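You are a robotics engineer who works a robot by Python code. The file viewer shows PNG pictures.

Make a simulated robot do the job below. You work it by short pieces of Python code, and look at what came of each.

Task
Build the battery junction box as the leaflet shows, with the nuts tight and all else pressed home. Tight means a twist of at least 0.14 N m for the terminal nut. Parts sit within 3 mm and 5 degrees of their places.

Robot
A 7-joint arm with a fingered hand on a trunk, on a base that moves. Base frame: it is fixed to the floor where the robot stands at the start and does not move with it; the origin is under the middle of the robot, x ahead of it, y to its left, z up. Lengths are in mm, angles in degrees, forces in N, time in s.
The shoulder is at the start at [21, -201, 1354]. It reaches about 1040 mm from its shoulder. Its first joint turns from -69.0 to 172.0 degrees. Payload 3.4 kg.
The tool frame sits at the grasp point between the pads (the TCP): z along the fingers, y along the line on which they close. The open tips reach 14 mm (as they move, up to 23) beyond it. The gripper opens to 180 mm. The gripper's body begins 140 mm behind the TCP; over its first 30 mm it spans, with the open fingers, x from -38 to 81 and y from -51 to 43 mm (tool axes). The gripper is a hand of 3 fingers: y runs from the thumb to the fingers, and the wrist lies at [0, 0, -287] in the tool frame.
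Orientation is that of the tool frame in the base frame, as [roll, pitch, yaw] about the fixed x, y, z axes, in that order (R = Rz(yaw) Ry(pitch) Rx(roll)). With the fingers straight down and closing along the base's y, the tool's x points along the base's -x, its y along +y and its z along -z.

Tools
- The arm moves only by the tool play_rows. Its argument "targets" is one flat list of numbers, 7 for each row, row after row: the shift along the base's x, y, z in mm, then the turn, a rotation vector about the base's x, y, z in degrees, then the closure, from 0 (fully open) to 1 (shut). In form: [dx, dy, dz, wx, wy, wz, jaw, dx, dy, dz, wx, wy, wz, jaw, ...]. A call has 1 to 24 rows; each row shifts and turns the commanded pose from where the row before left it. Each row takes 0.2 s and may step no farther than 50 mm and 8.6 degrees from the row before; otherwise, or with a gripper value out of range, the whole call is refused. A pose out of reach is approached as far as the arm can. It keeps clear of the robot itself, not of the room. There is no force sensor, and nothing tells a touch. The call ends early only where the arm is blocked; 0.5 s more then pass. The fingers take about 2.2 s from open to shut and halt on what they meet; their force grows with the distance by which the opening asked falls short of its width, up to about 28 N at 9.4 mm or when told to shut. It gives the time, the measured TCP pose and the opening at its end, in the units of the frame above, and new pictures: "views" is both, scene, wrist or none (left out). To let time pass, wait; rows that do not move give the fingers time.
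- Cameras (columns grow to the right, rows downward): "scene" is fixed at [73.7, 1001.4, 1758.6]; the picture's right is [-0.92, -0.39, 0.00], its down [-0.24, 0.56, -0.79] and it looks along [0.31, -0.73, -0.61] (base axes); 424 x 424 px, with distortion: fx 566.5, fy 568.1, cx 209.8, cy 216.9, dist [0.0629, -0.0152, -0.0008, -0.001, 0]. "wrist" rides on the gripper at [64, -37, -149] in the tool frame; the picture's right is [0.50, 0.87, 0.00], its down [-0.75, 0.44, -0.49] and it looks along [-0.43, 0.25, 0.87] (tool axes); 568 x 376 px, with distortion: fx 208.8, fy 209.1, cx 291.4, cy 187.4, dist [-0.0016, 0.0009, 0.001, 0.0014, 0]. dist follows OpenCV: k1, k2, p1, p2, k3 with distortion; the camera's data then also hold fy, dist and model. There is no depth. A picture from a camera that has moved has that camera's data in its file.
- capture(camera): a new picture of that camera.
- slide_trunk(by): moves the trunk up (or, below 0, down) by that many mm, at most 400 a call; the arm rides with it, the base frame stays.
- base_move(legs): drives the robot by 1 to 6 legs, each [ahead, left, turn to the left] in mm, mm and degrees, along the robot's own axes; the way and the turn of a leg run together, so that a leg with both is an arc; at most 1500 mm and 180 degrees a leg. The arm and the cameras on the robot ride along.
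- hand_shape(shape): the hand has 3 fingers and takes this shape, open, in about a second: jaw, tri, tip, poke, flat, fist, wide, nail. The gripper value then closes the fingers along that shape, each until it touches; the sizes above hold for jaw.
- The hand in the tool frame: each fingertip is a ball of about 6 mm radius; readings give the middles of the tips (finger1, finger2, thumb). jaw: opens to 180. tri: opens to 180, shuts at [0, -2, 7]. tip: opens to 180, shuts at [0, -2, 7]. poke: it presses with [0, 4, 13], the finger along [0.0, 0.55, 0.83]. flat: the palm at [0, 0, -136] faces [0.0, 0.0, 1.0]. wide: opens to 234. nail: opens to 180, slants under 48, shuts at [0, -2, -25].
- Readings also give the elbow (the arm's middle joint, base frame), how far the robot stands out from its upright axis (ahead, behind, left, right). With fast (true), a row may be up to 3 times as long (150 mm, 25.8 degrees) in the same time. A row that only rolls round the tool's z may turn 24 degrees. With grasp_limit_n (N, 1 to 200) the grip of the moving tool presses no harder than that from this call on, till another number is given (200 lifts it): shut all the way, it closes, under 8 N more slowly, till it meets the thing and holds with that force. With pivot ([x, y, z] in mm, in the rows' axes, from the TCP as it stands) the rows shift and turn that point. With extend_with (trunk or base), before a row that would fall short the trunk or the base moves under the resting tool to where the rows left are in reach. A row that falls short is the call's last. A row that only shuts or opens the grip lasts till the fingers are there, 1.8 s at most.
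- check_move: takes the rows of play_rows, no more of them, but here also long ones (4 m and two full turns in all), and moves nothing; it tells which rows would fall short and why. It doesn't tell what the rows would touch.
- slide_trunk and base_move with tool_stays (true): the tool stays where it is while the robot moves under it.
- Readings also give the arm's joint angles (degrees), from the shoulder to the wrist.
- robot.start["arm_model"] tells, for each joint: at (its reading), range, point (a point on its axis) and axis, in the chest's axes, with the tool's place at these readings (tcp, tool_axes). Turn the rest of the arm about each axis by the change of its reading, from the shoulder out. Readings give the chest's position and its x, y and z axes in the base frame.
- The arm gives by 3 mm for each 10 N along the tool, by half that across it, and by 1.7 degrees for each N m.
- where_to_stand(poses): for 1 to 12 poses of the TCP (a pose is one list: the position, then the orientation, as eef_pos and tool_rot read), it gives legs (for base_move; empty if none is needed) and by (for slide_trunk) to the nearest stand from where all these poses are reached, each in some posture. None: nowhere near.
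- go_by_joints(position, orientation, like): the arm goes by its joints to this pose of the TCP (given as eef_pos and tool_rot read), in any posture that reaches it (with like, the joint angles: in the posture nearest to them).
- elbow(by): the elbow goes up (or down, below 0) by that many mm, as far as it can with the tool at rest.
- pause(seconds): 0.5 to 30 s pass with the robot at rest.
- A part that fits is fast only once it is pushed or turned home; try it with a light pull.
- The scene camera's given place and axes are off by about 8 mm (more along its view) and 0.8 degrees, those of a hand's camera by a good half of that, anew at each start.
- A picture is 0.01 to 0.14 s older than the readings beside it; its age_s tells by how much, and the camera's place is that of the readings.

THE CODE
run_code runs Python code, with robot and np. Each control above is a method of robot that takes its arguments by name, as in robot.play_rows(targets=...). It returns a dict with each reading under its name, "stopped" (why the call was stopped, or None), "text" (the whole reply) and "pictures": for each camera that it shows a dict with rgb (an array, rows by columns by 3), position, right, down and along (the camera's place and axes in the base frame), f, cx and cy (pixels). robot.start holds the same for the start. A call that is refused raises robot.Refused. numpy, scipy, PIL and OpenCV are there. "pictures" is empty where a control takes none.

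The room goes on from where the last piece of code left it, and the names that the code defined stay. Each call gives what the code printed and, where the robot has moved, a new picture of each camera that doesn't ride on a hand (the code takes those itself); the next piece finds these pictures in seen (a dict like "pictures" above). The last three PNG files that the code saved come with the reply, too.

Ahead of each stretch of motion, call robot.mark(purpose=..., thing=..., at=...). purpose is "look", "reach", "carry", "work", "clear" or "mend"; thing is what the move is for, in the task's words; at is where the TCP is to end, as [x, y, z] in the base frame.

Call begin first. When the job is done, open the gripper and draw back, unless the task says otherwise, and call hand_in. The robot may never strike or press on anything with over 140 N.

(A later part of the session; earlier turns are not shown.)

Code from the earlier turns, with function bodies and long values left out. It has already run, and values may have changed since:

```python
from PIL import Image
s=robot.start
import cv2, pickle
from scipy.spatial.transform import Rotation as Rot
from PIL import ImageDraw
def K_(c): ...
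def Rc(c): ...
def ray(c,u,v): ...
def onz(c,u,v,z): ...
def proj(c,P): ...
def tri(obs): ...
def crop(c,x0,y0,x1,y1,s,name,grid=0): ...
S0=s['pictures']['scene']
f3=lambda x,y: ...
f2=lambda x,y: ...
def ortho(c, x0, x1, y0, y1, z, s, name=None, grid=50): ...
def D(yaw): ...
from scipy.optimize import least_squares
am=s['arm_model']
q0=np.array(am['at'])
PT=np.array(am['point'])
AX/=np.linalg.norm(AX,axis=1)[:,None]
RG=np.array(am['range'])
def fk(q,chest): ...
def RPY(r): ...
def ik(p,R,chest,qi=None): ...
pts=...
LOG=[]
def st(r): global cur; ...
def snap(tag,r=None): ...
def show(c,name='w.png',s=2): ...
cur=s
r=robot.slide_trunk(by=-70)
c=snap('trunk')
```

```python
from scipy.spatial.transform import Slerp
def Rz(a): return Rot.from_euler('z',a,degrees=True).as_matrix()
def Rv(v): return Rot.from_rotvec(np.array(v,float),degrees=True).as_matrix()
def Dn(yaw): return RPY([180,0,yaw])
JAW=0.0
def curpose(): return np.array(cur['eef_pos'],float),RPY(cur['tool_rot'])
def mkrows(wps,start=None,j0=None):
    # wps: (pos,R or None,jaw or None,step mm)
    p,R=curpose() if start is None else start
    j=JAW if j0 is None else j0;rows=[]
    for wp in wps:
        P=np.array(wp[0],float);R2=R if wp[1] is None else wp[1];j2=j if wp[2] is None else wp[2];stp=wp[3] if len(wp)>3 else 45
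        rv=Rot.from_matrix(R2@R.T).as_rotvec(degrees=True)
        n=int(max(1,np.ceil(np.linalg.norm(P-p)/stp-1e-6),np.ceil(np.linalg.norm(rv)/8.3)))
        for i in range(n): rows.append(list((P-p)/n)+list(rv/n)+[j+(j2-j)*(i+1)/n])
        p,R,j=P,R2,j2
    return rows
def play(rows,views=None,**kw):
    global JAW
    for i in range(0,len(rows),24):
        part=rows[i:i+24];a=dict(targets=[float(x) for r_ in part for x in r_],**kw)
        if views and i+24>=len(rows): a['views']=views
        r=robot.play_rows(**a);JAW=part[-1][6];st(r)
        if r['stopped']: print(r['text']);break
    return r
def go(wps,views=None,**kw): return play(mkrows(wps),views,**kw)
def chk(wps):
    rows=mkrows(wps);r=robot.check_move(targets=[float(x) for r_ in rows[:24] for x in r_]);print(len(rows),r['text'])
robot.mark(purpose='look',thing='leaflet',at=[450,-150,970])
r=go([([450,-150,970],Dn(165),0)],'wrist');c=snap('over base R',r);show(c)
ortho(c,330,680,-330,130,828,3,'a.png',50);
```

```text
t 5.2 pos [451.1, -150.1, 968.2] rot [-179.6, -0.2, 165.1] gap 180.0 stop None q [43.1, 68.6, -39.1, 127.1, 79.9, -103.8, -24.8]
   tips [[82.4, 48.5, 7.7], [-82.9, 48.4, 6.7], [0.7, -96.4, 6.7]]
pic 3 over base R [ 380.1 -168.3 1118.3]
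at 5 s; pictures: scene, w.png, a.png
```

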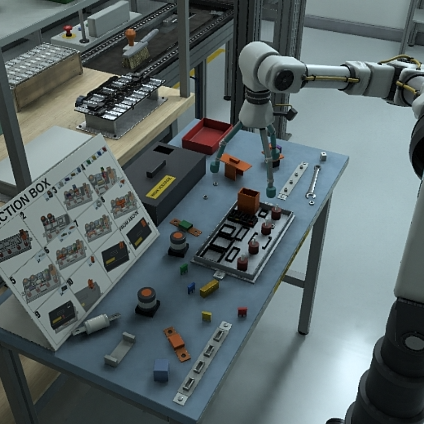

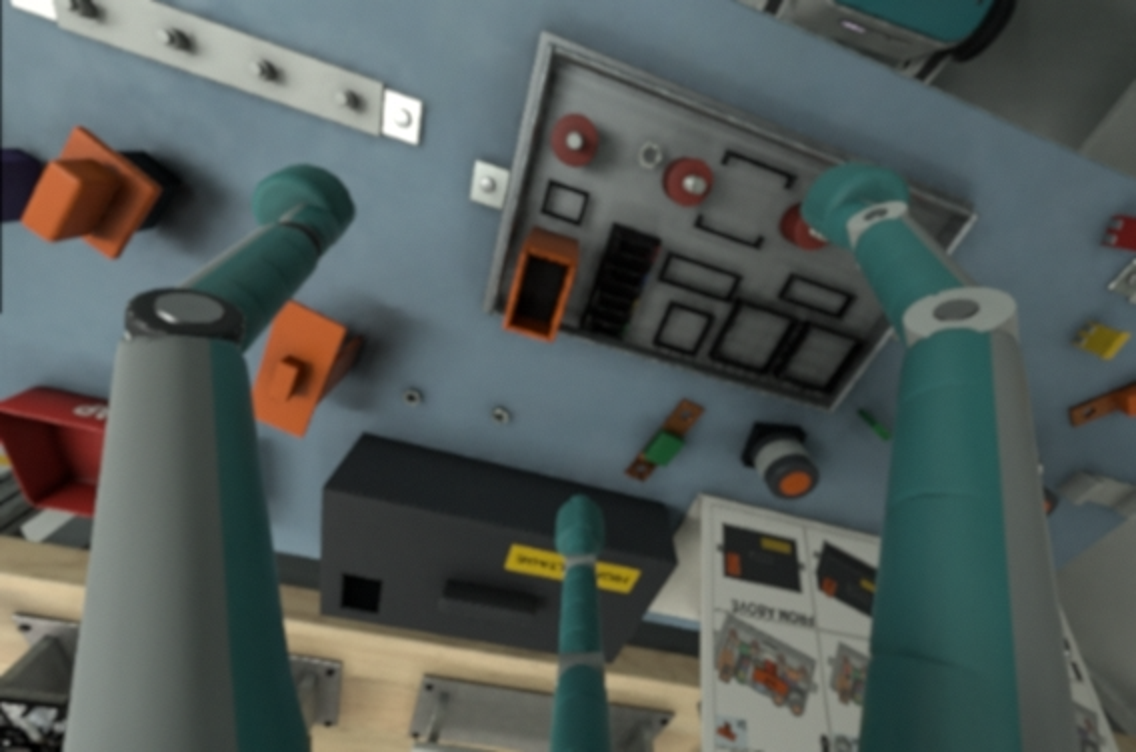

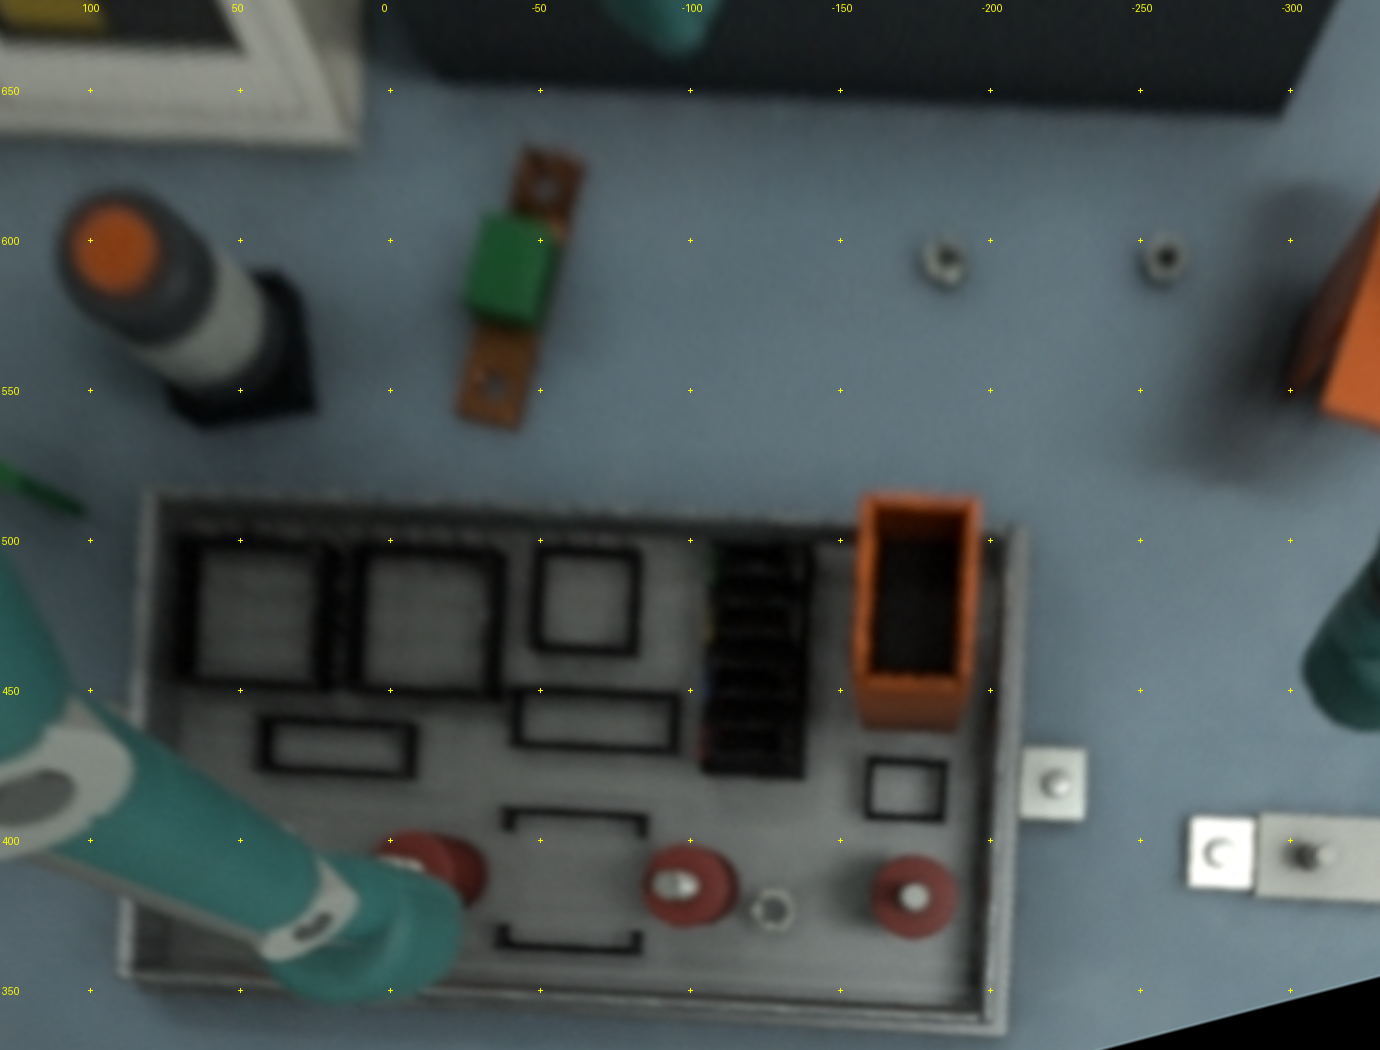

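```python
robot.mark(purpose='look',thing='leaflet',at=[500,10,965])
r=go([([500,10,965],Dn(150),0)],'wrist');c=snap('over base L',r);show(c)
ortho(c,330,680,-230,230,828,3,'a.png',50);
```

```text
t 7.4 pos [498.4, 13.4, 968.9] rot [179.8, 0.3, 150.0] gap 180.0 stop None q [66.9, 50.2, -65.4, 123.6, 79.5, -102.9, 9.1]
   tips [[82.4, 48.5, 7.7], [-82.9, 48.4, 6.7], [0.7, -96.4, 6.7]]
pic 4 over base L [ 422.9   12.9 1117.8]
at 7 s; pictures: scene, w.png, a.png
```

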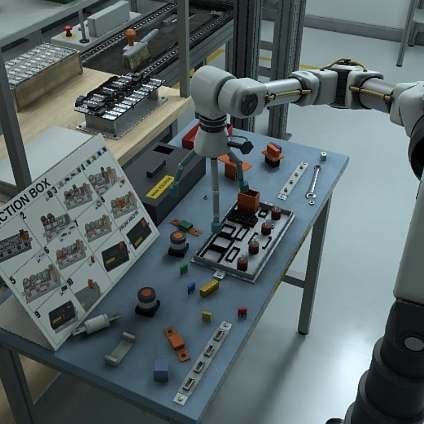

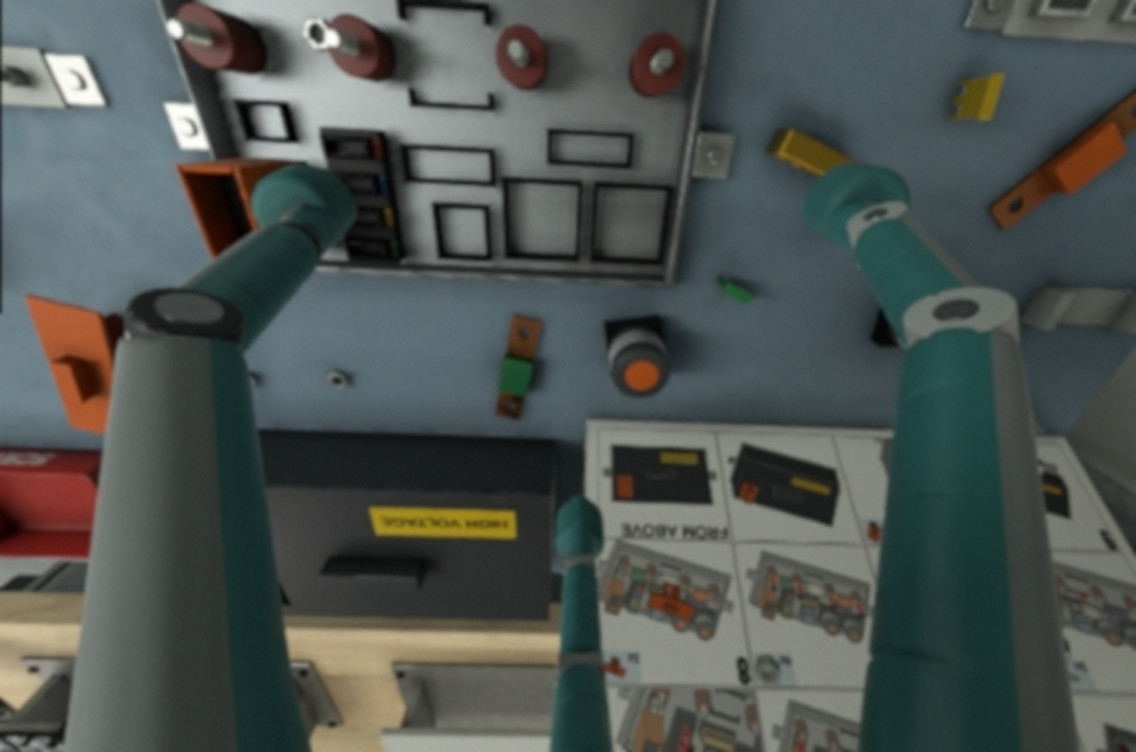

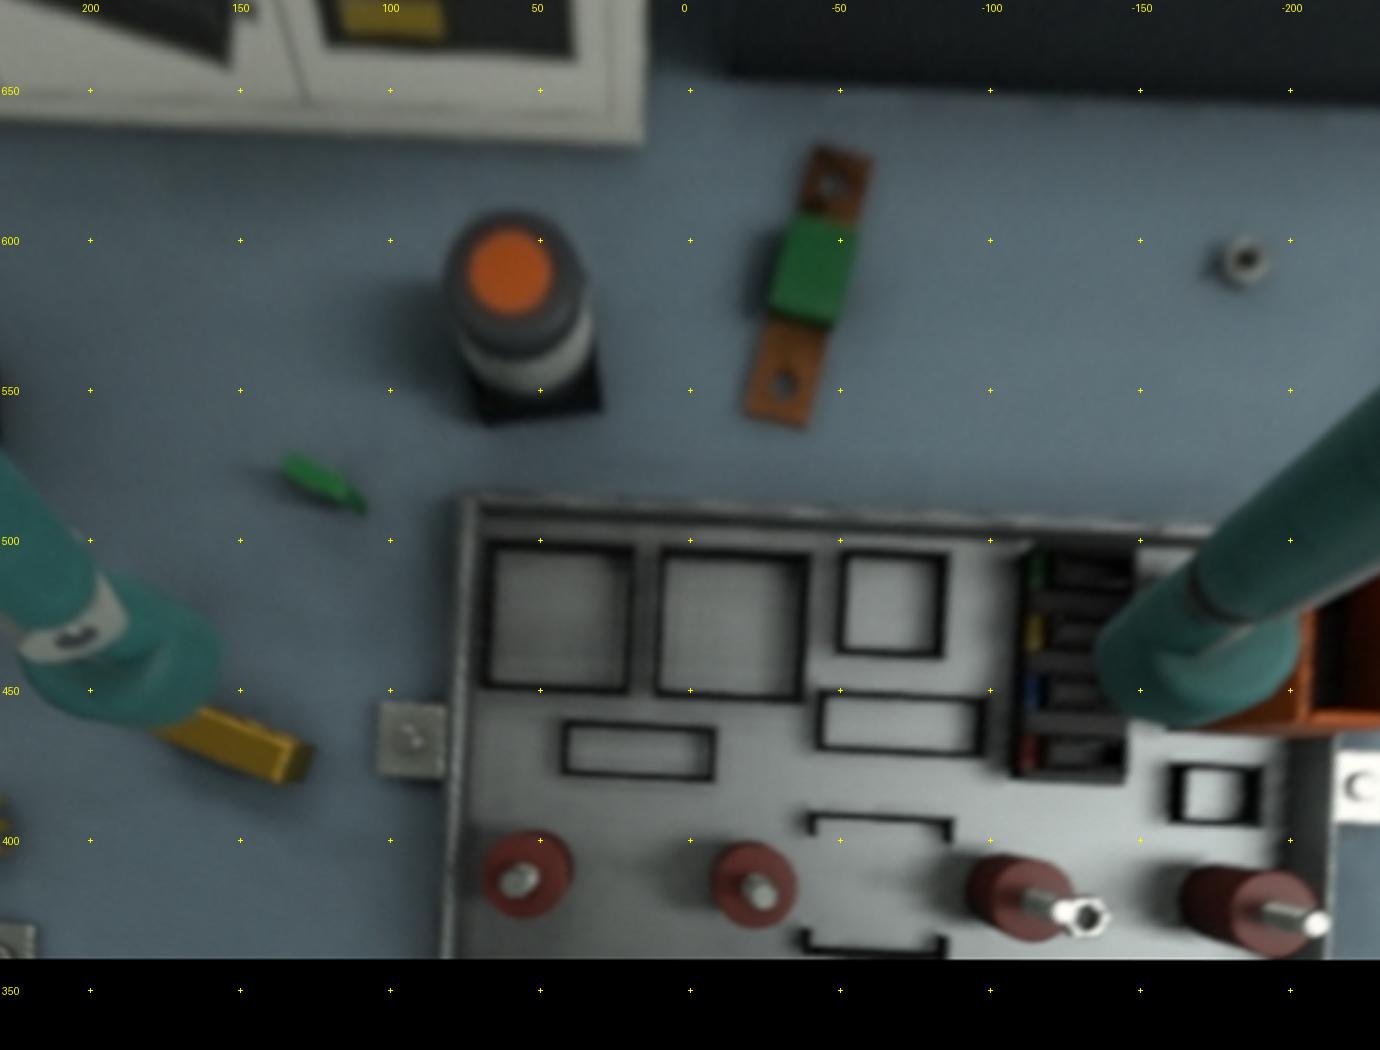

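```python
BR=np.array([632,16,828.]);ex=np.array([-0.065,-0.998,0]);ey=np.array([0.499,-0.032,0.866]);nl=np.cross(ex,ey);print(nl*100)
Rl=Rz(-3.7)@Rv([0,-58,0])@Dn(150)
P1=BR-105*ex+208*ey+50*nl;print(P1)
def path(wps):
    p,R=curpose();out=[]
    for r_ in mkrows(wps):
        p=p+r_[:3];R=Rv(r_[3:6])@R;out.append((p,R))
    return out
for p,R in path([(P1,Rl,0)]):
    T=np.array(cur['fingertips'])@R.T+p;print(((T-BR)@nl).round(0),T[:,2].round(0))
chk([(P1,Rl,0)])
def leaf(c,name,s=3.3,u0=0,u1=420,v0=0,v1=297):
    BL=BR-420*ex
    U,V=np.meshgrid(u0+(np.arange(int((u1-u0)*s))+.5)/s,v1-(np.arange(int((v1-v0)*s))+.5)/s)
    P=BL+U.reshape(-1,1)*ex+V.reshape(-1,1)*ey
    uv=proj(c,P).astype('f4')
    Image.fromarray(cv2.remap(c['rgb'],uv[:,0].reshape(U.shape),uv[:,1].reshape(U.shape),cv2.INTER_CUBIC)).save(name)
robot.mark(purpose='look',thing='leaflet',at=list(P1))
r=go([(P1,Rl,0)],'wrist');c=snap('leaf R',r);show(c);leaf(c,'a.png',5,170,430,70,280)
```

```text
[-86.4   5.6  50. ]
[ 699.4  116.9 1033.1]
[202.  87. 196.] [963. 986. 964.]
[177.  77. 172.] [ 966. 1009.  967.]
[151.  67. 148.] [ 969. 1031.  970.]
[124.  59. 122.] [ 973. 1053.  974.]
[97. 52. 97.] [ 977. 1073.  978.]
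[71. 46. 71.] [ 983. 1093.  983.]
[44. 40. 45.] [ 989. 1111.  988.]
7 every row is in reach
fingertips at the last pose, as now bent (base frame): [[685.0, 199.0, 987.0], [756.0, 111.0, 1109.0], [674.0, 33.0, 987.0]]
t 9.3 pos [699.7, 115.5, 1031.2] rot [141.3, 46.8, 128.9] gap 180.0 stop None q [62.1, 36.3, -80.9, 116.5, 8.2, -84.2, 23.5]
   tips [[82.4, 48.5, 7.7], [-82.9, 48.4, 6.7], [0.7, -96.4, 6.7]]
pic 5 leaf R [ 534.2  127.8 1049.5]
at 9 s; pictures: scene, w.png, a.png
```

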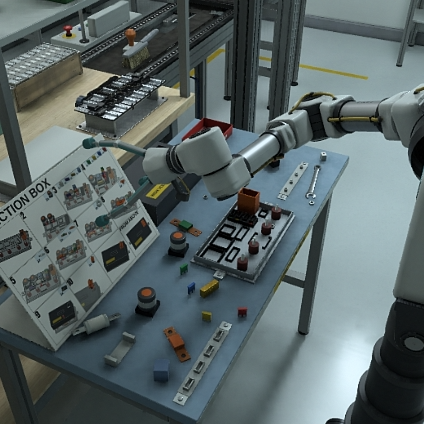

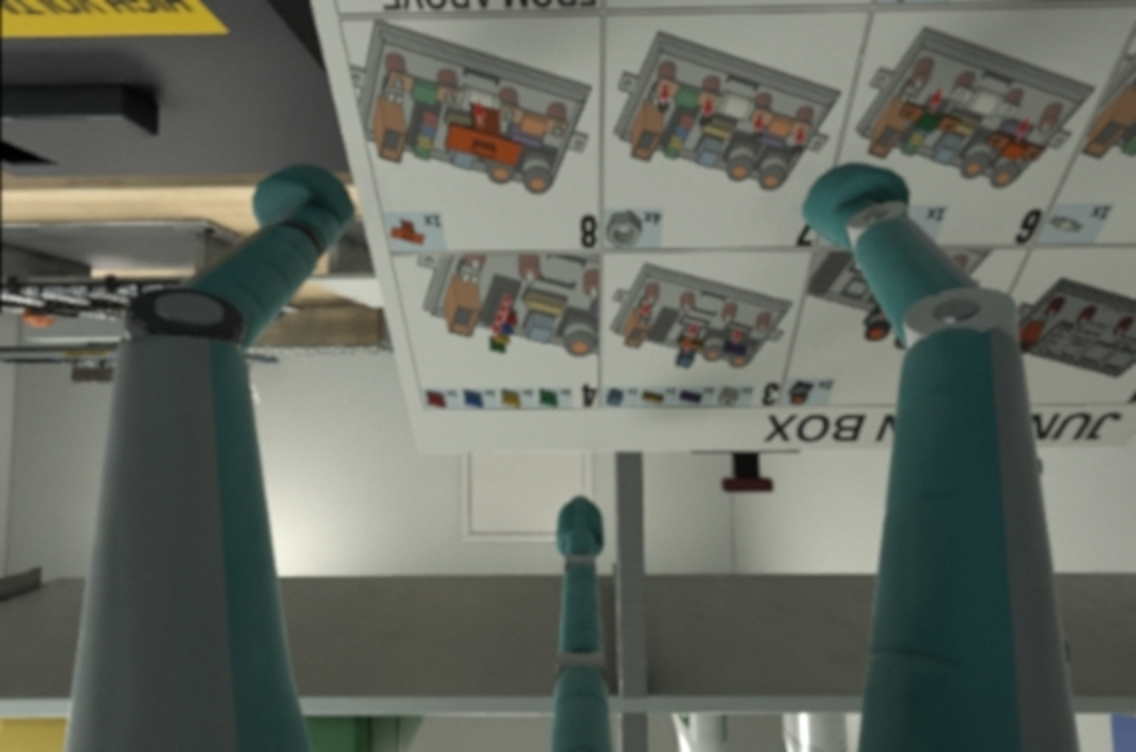

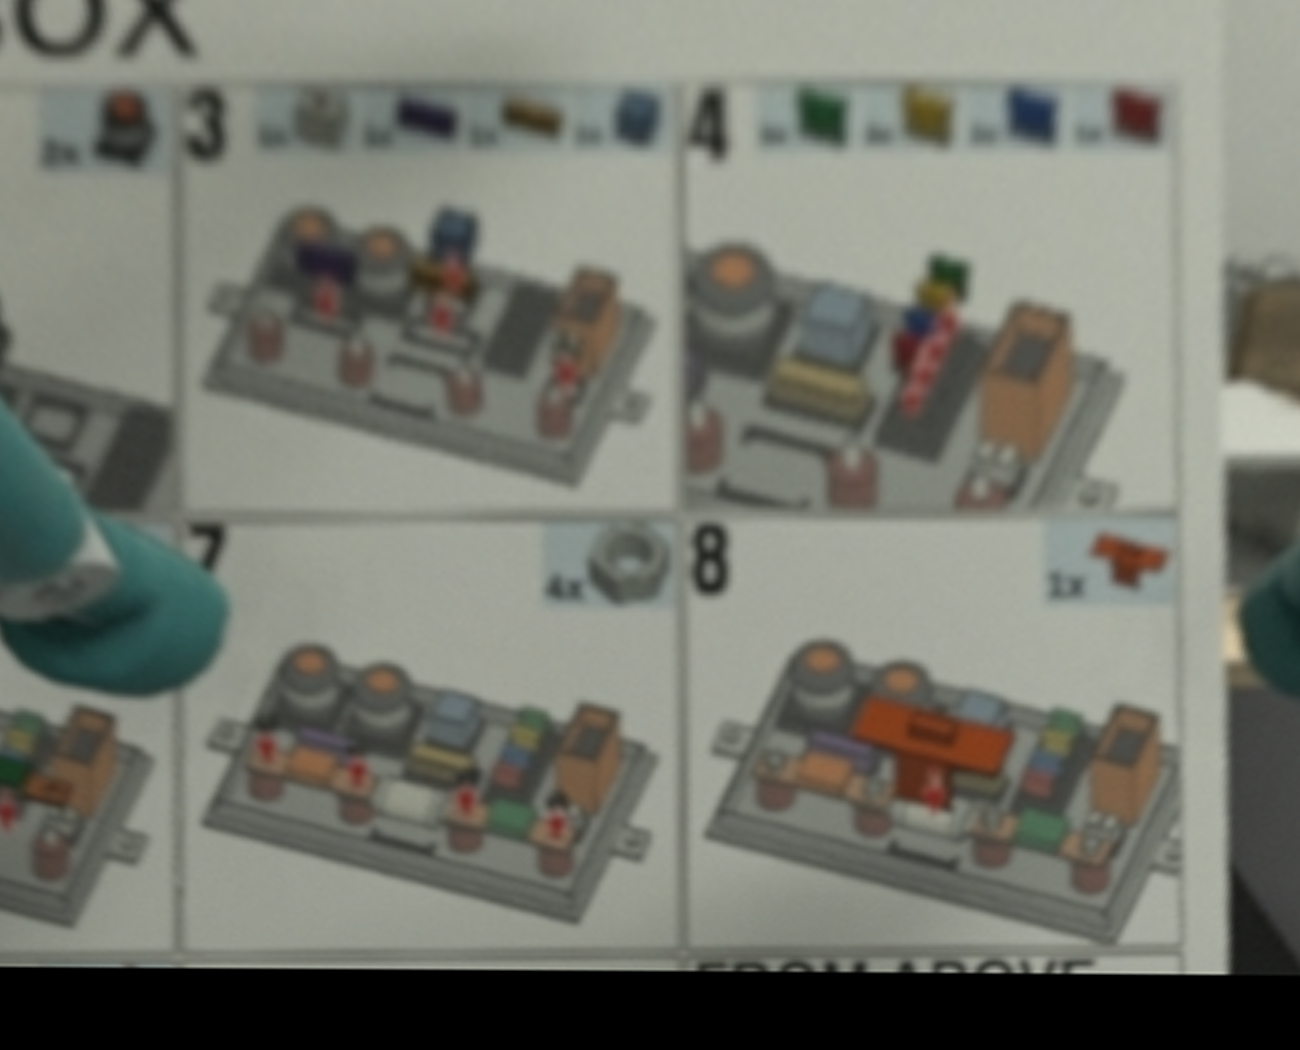

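```python
leaf(c,'a.png',5,0,260,70,297)
leaf(LOG[4],'b.png',5,170,430,0,200)
crop(c,300,150,400,210,12,'c.png')
```

```text
at 9 s; pictures: a.png, b.png, c.png
```

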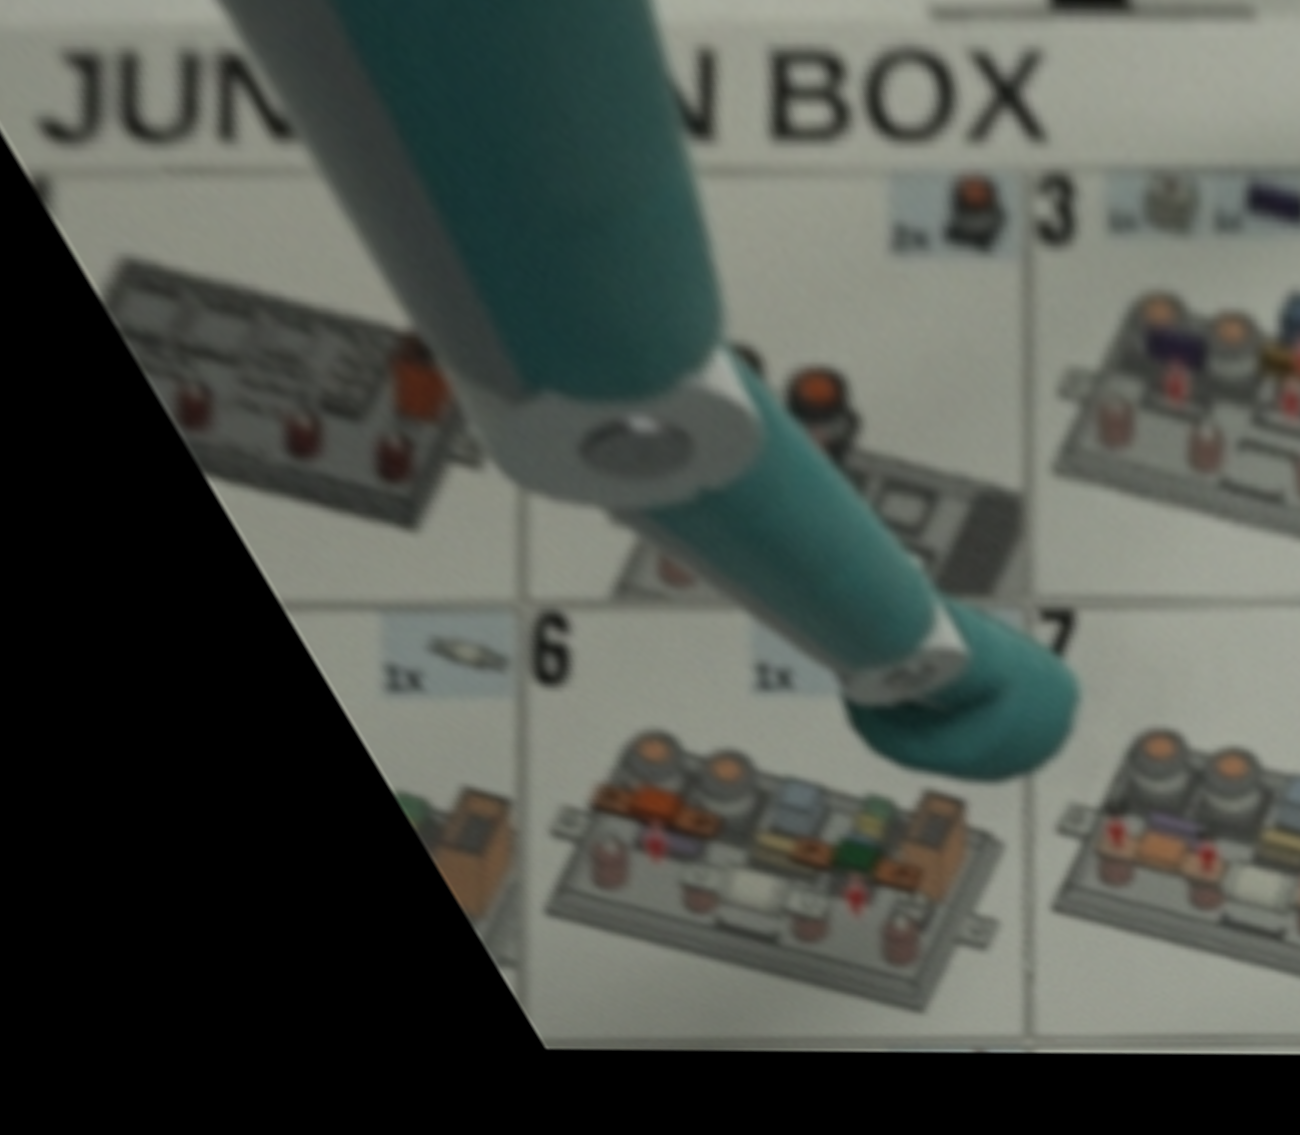

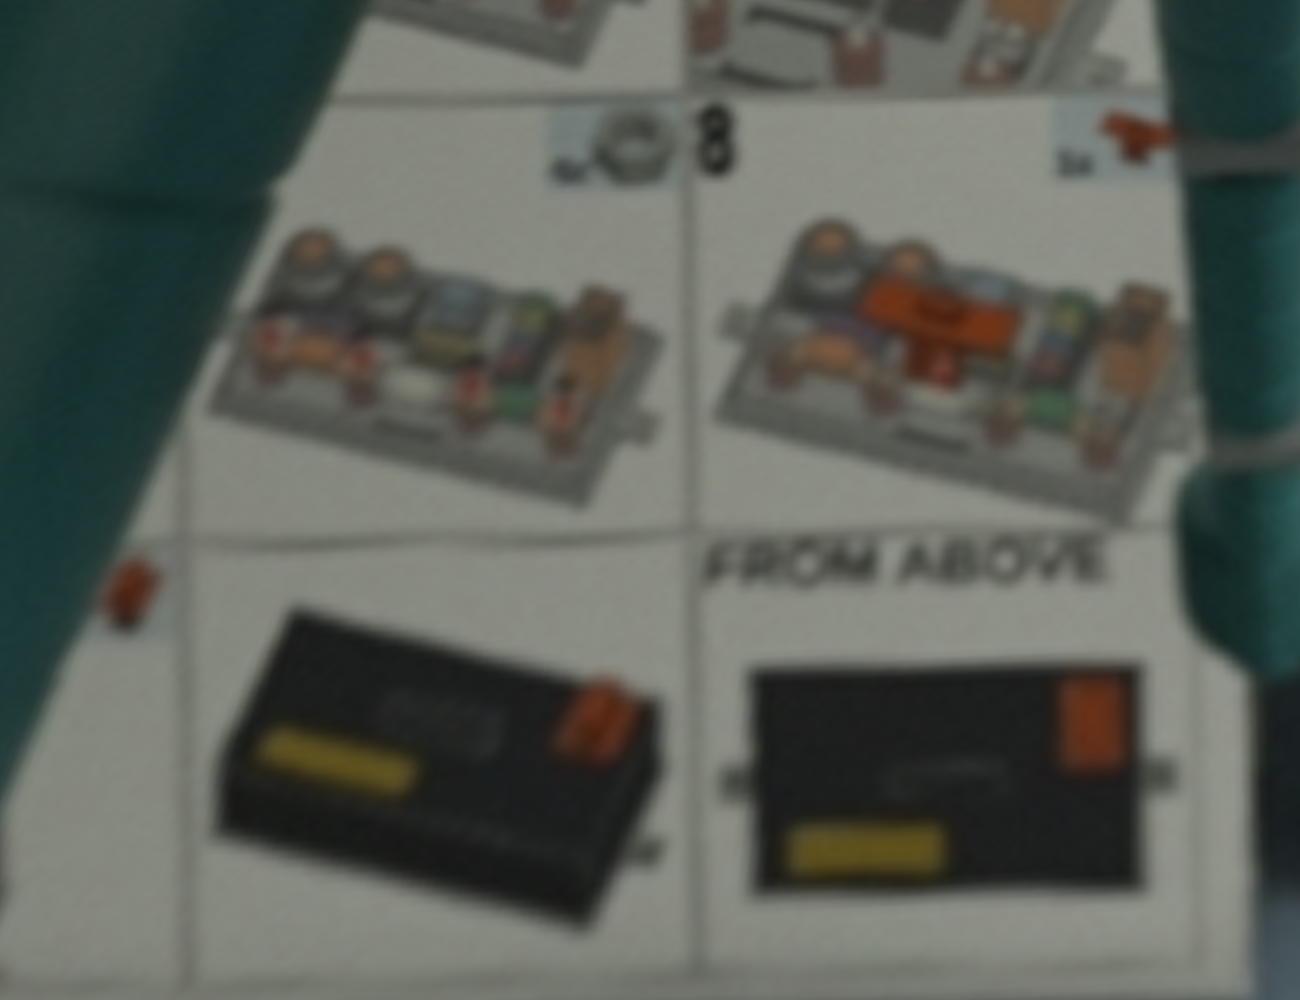

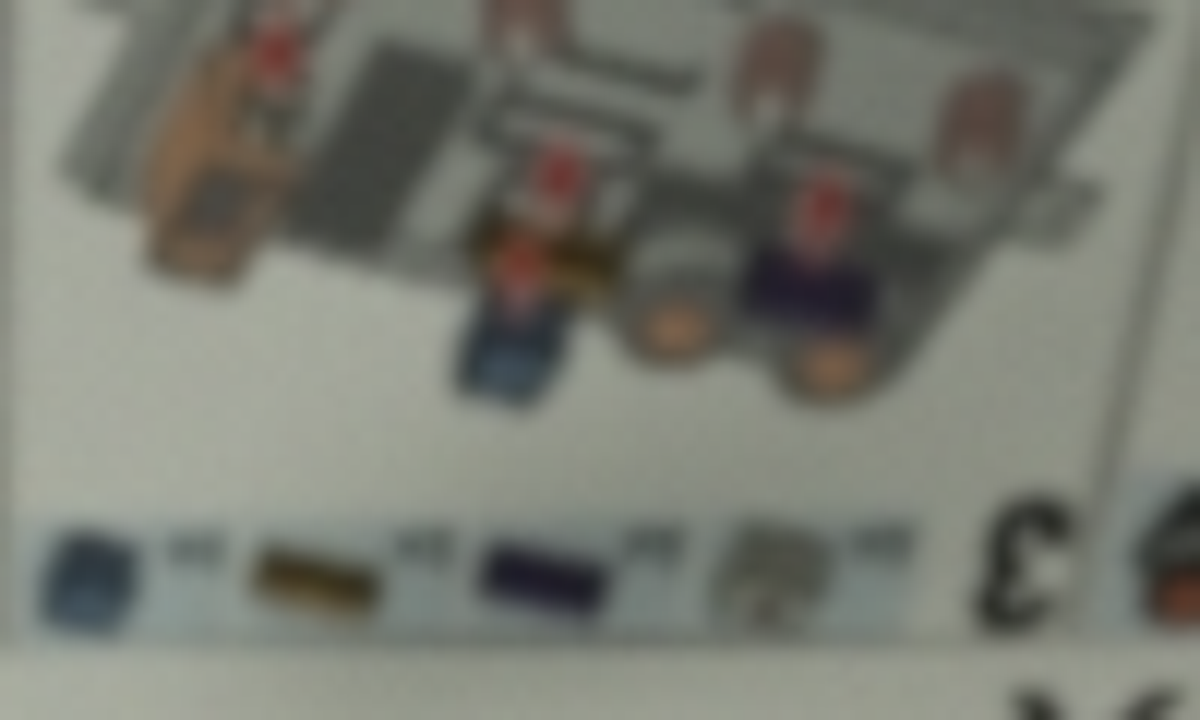

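```python
def mark_pts(c,pts,x0,y0,x1,y1,s,name,rad=0):
    im=Image.fromarray(c['rgb'][y0:y1,x0:x1]).resize(((x1-x0)*s,(y1-y0)*s),Image.BICUBIC);d=ImageDraw.Draw(im)
    for P in pts:
        u,v=proj(c,P)[0];dep=(np.array(P)-c['position'])@c['along'];rr=max(rad*c['f']/dep*s,2)
        x,y=(u-x0+.5)*s,(v-y0+.5)*s;d.ellipse([x-rr,y-rr,x+rr,y+rr],outline=(255,0,0))
    im.save(name)
p,R=curpose();T=np.array(cur['fingertips'])@R.T+p
mark_pts(LOG[5],T,100,60,480,300,3,'a.png',6)
mark_pts(seen['scene'],T,70,120,230,240,8,'b.png',6)
T0=np.array(s['fingertips'])@RPY(s['tool_rot']).T+s['eef_pos']
mark_pts(S0,T0,295,0,395,85,12,'c.png',6)
```

```text
at 9 s; pictures: a.png, b.png, c.png
```

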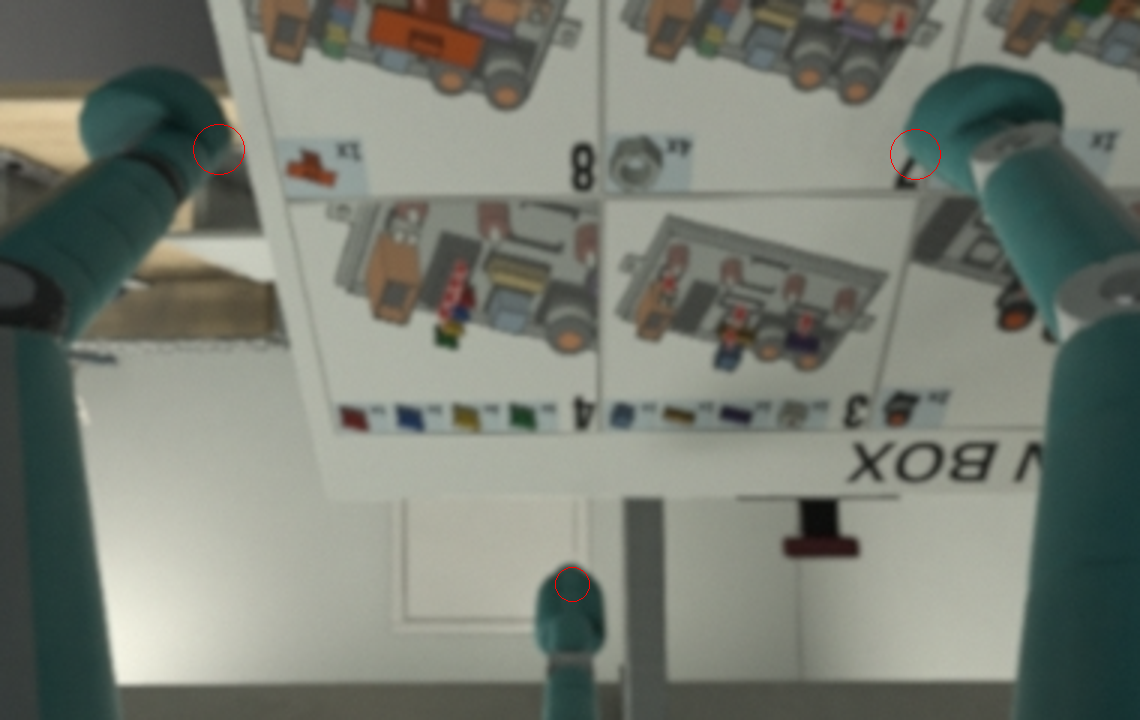

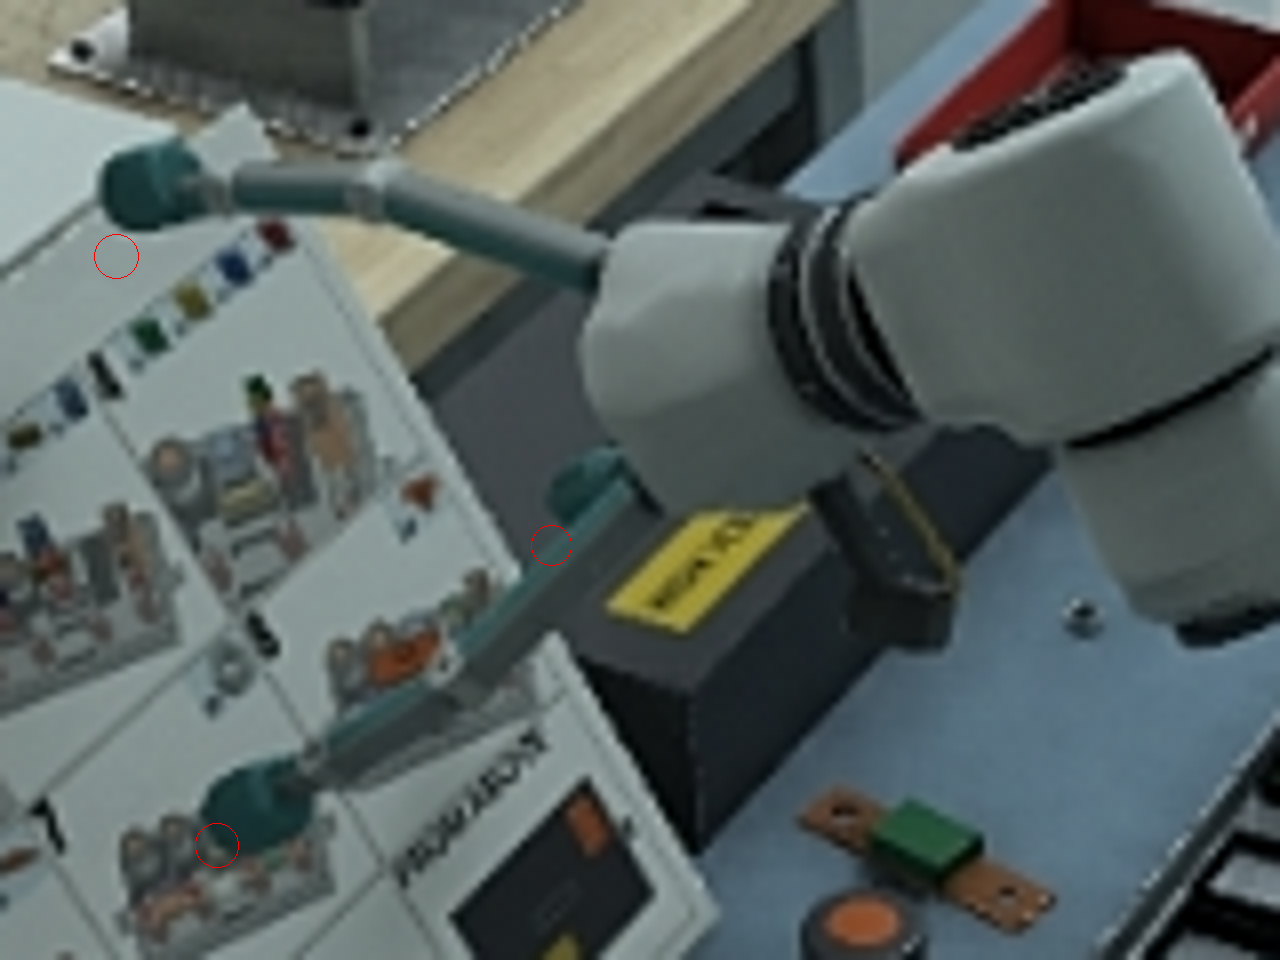

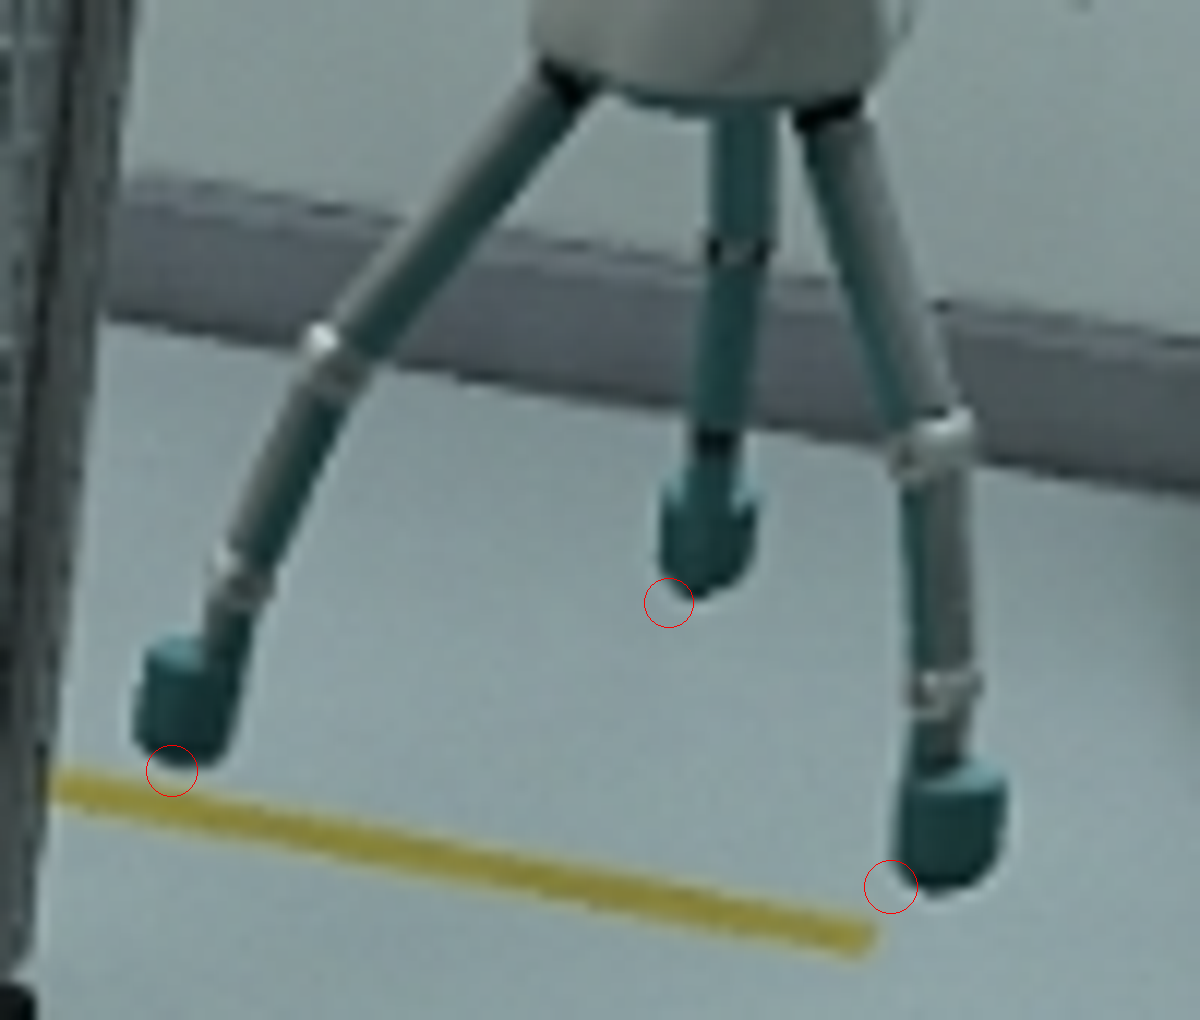

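```python
MASK=np.zeros((376,568),np.uint8)
for poly in ([(60,752),(118,330),(125,290),(185,280),(250,215),(255,175),(300,160),(345,175),(360,210),(325,255),(250,350),(315,752)],[(855,752),(900,340),(850,260),(800,215),(815,170),(860,158),(910,180),(915,220),(975,282),(1022,295),(1080,752)],[(548,752),(553,520),(580,490),(607,520),(612,752)]):
    cv2.fillPoly(MASK,[(np.array(poly)/2).astype(np.int32)],1)
CW=np.zeros(6);CS=np.zeros(6)   # corrections in the camera's own axes: shift mm, turn deg
def fix(c,x=None):
    if 'raw' in c: c=c['raw']
    wr=c['rgb'].shape[1]==568
    if x is None: x=CW if wr else CS
    R=Rc(c);U,_,Vt=np.linalg.svd(R);R=U@Vt
    d=dict(c);d['raw']=c;d['position']=np.array(c['position'],float)+R.T@x[:3]
    R2=Rv(x[3:]).T@R;d['right'],d['down'],d['along']=R2;return d
def fproj(c,P):
    Xc=(np.atleast_2d(P)-c['position'])@Rc(c).T
    x=Xc[:,0]/Xc[:,2];y=Xc[:,1]/Xc[:,2];k1,k2,p1,p2,k3=c['dist'];r2=x*x+y*y;rad=1+k1*r2+k2*r2*r2
    return np.stack([c['f']*(x*rad+2*p1*x*y+p2*(r2+2*x*x))+c['cx'],c['fy']*(y*rad+p1*(r2+2*y*y)+2*p2*x*y)+c['cy']],1)
proj=fproj
def patch(c,P,a,b,h,s=3,mask=None):
    g=np.arange(-int(h*s),int(h*s)+1)/s;A,B=np.meshgrid(g,g)
    Q=P+A.reshape(-1,1)*a+B.reshape(-1,1)*b
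    if (((Q-c['position'])@c['along'])<20).any(): return None
    uv=fproj(c,Q).astype('f4');u=uv[:,0].reshape(A.shape);v=uv[:,1].reshape(A.shape)
    H,W=c['rgb'].shape[:2]
    if u.min()<0 or v.min()<0 or u.max()>W-1 or v.max()>H-1: return None
    if mask is not None and mask[v.round().astype(int),u.round().astype(int)].any(): return None
    return cv2.remap(c['rgb'],u,v,cv2.INTER_CUBIC)
S0=dict(s['pictures']['scene'])
for n,obs in dict(tabR=[(2,(645,369)),(3,(488,184)),(4,(188,127))],hole1=[(3,(691,412)),(4,(524,333))],nut2=[(2,(589,483)),(3,(500,414)),(4,(338,379))],stud4=[(3,(574,140)),(4,(176,28))],orange=[(2,(762,565)),(3,(795,483)),(4,(641,375))],cube=[(0,(604,246)),(2,(382,129))]).items():
    print(n,tri([(LOG[i],*f2(*uv)) for i,uv in obs]))
show(LOG[1])
```

```text
tabR (array([ 419.1, -222.5,  829.2]), array([2.4, 1.3, 1.2]))
hole1 (array([550.2, -31. , 827.5]), array([2.1, 2.1]))
nut2 (array([ 596.1, -187.4,  821.5]), array([1.1, 1.8, 0.9]))
stud4 (array([ 380.2, -173.8,  873.2]), array([0.5, 0.5]))
orange (array([566.6,  53.4, 868.3]), array([1.8, 1.8, 0.7]))
cube (array([ 342.8, -524. ,  844.1]), array([0.7, 0.7]))
at 9 s; pictures: w.png
```

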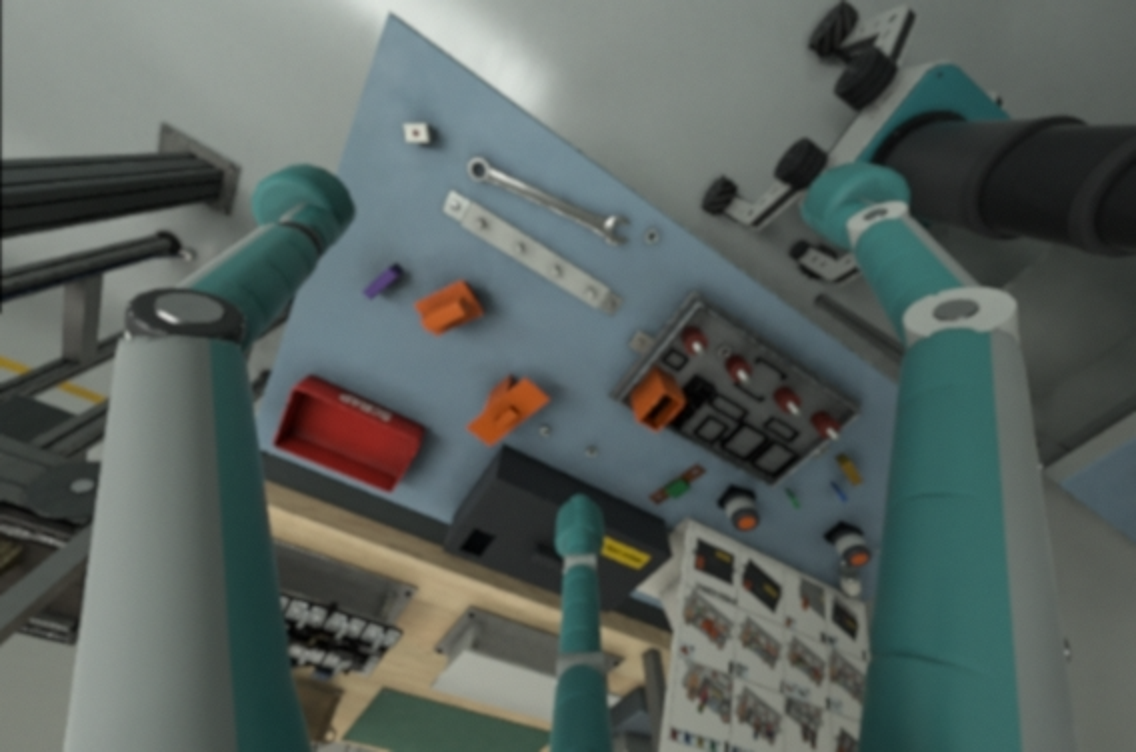

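```python
wps=[([548,245,945],Dn(178),0.58)]
for p,R in path(wps):
    T=np.array(cur['fingertips'])@R.T+p;print(((T-BR)@nl).round(0),T[:,2].round(0))
robot.mark(purpose='reach',thing='contactor',at=[553,250,868])
r=go(wps,'wrist');c=snap('over contB',r);show(c)
ortho(c,330,680,20,460,824,3,'a.png',50);
```

```text
[64. 39. 58.] [ 977. 1090.  981.]
[86. 40. 72.] [ 968. 1071.  975.]
[107.  42.  85.] [ 960. 1050.  970.]
[129.  45.  97.] [ 953. 1028.  964.]
[151.  49. 109.] [ 948. 1006.  959.]
[172.  54. 120.] [943. 984. 952.]
[193.  61. 129.] [940. 961. 946.]
[213.  70. 139.] [937. 938. 938.]
t 11.4 pos [546.6, 244.0, 945.4] rot [179.7, 0.2, 178.0] gap 73.3 stop None q [72.2, 17.7, -75.3, 101.4, 73.5, -101.5, -8.1]
   tips [[37.2, 20.7, 5.9], [-36.8, 20.7, 6.5], [0.1, -43.0, 6.3]]
pic 6 over contB [ 480.3  209.2 1095.6]
at 11 s; pictures: scene, w.png, a.png
```

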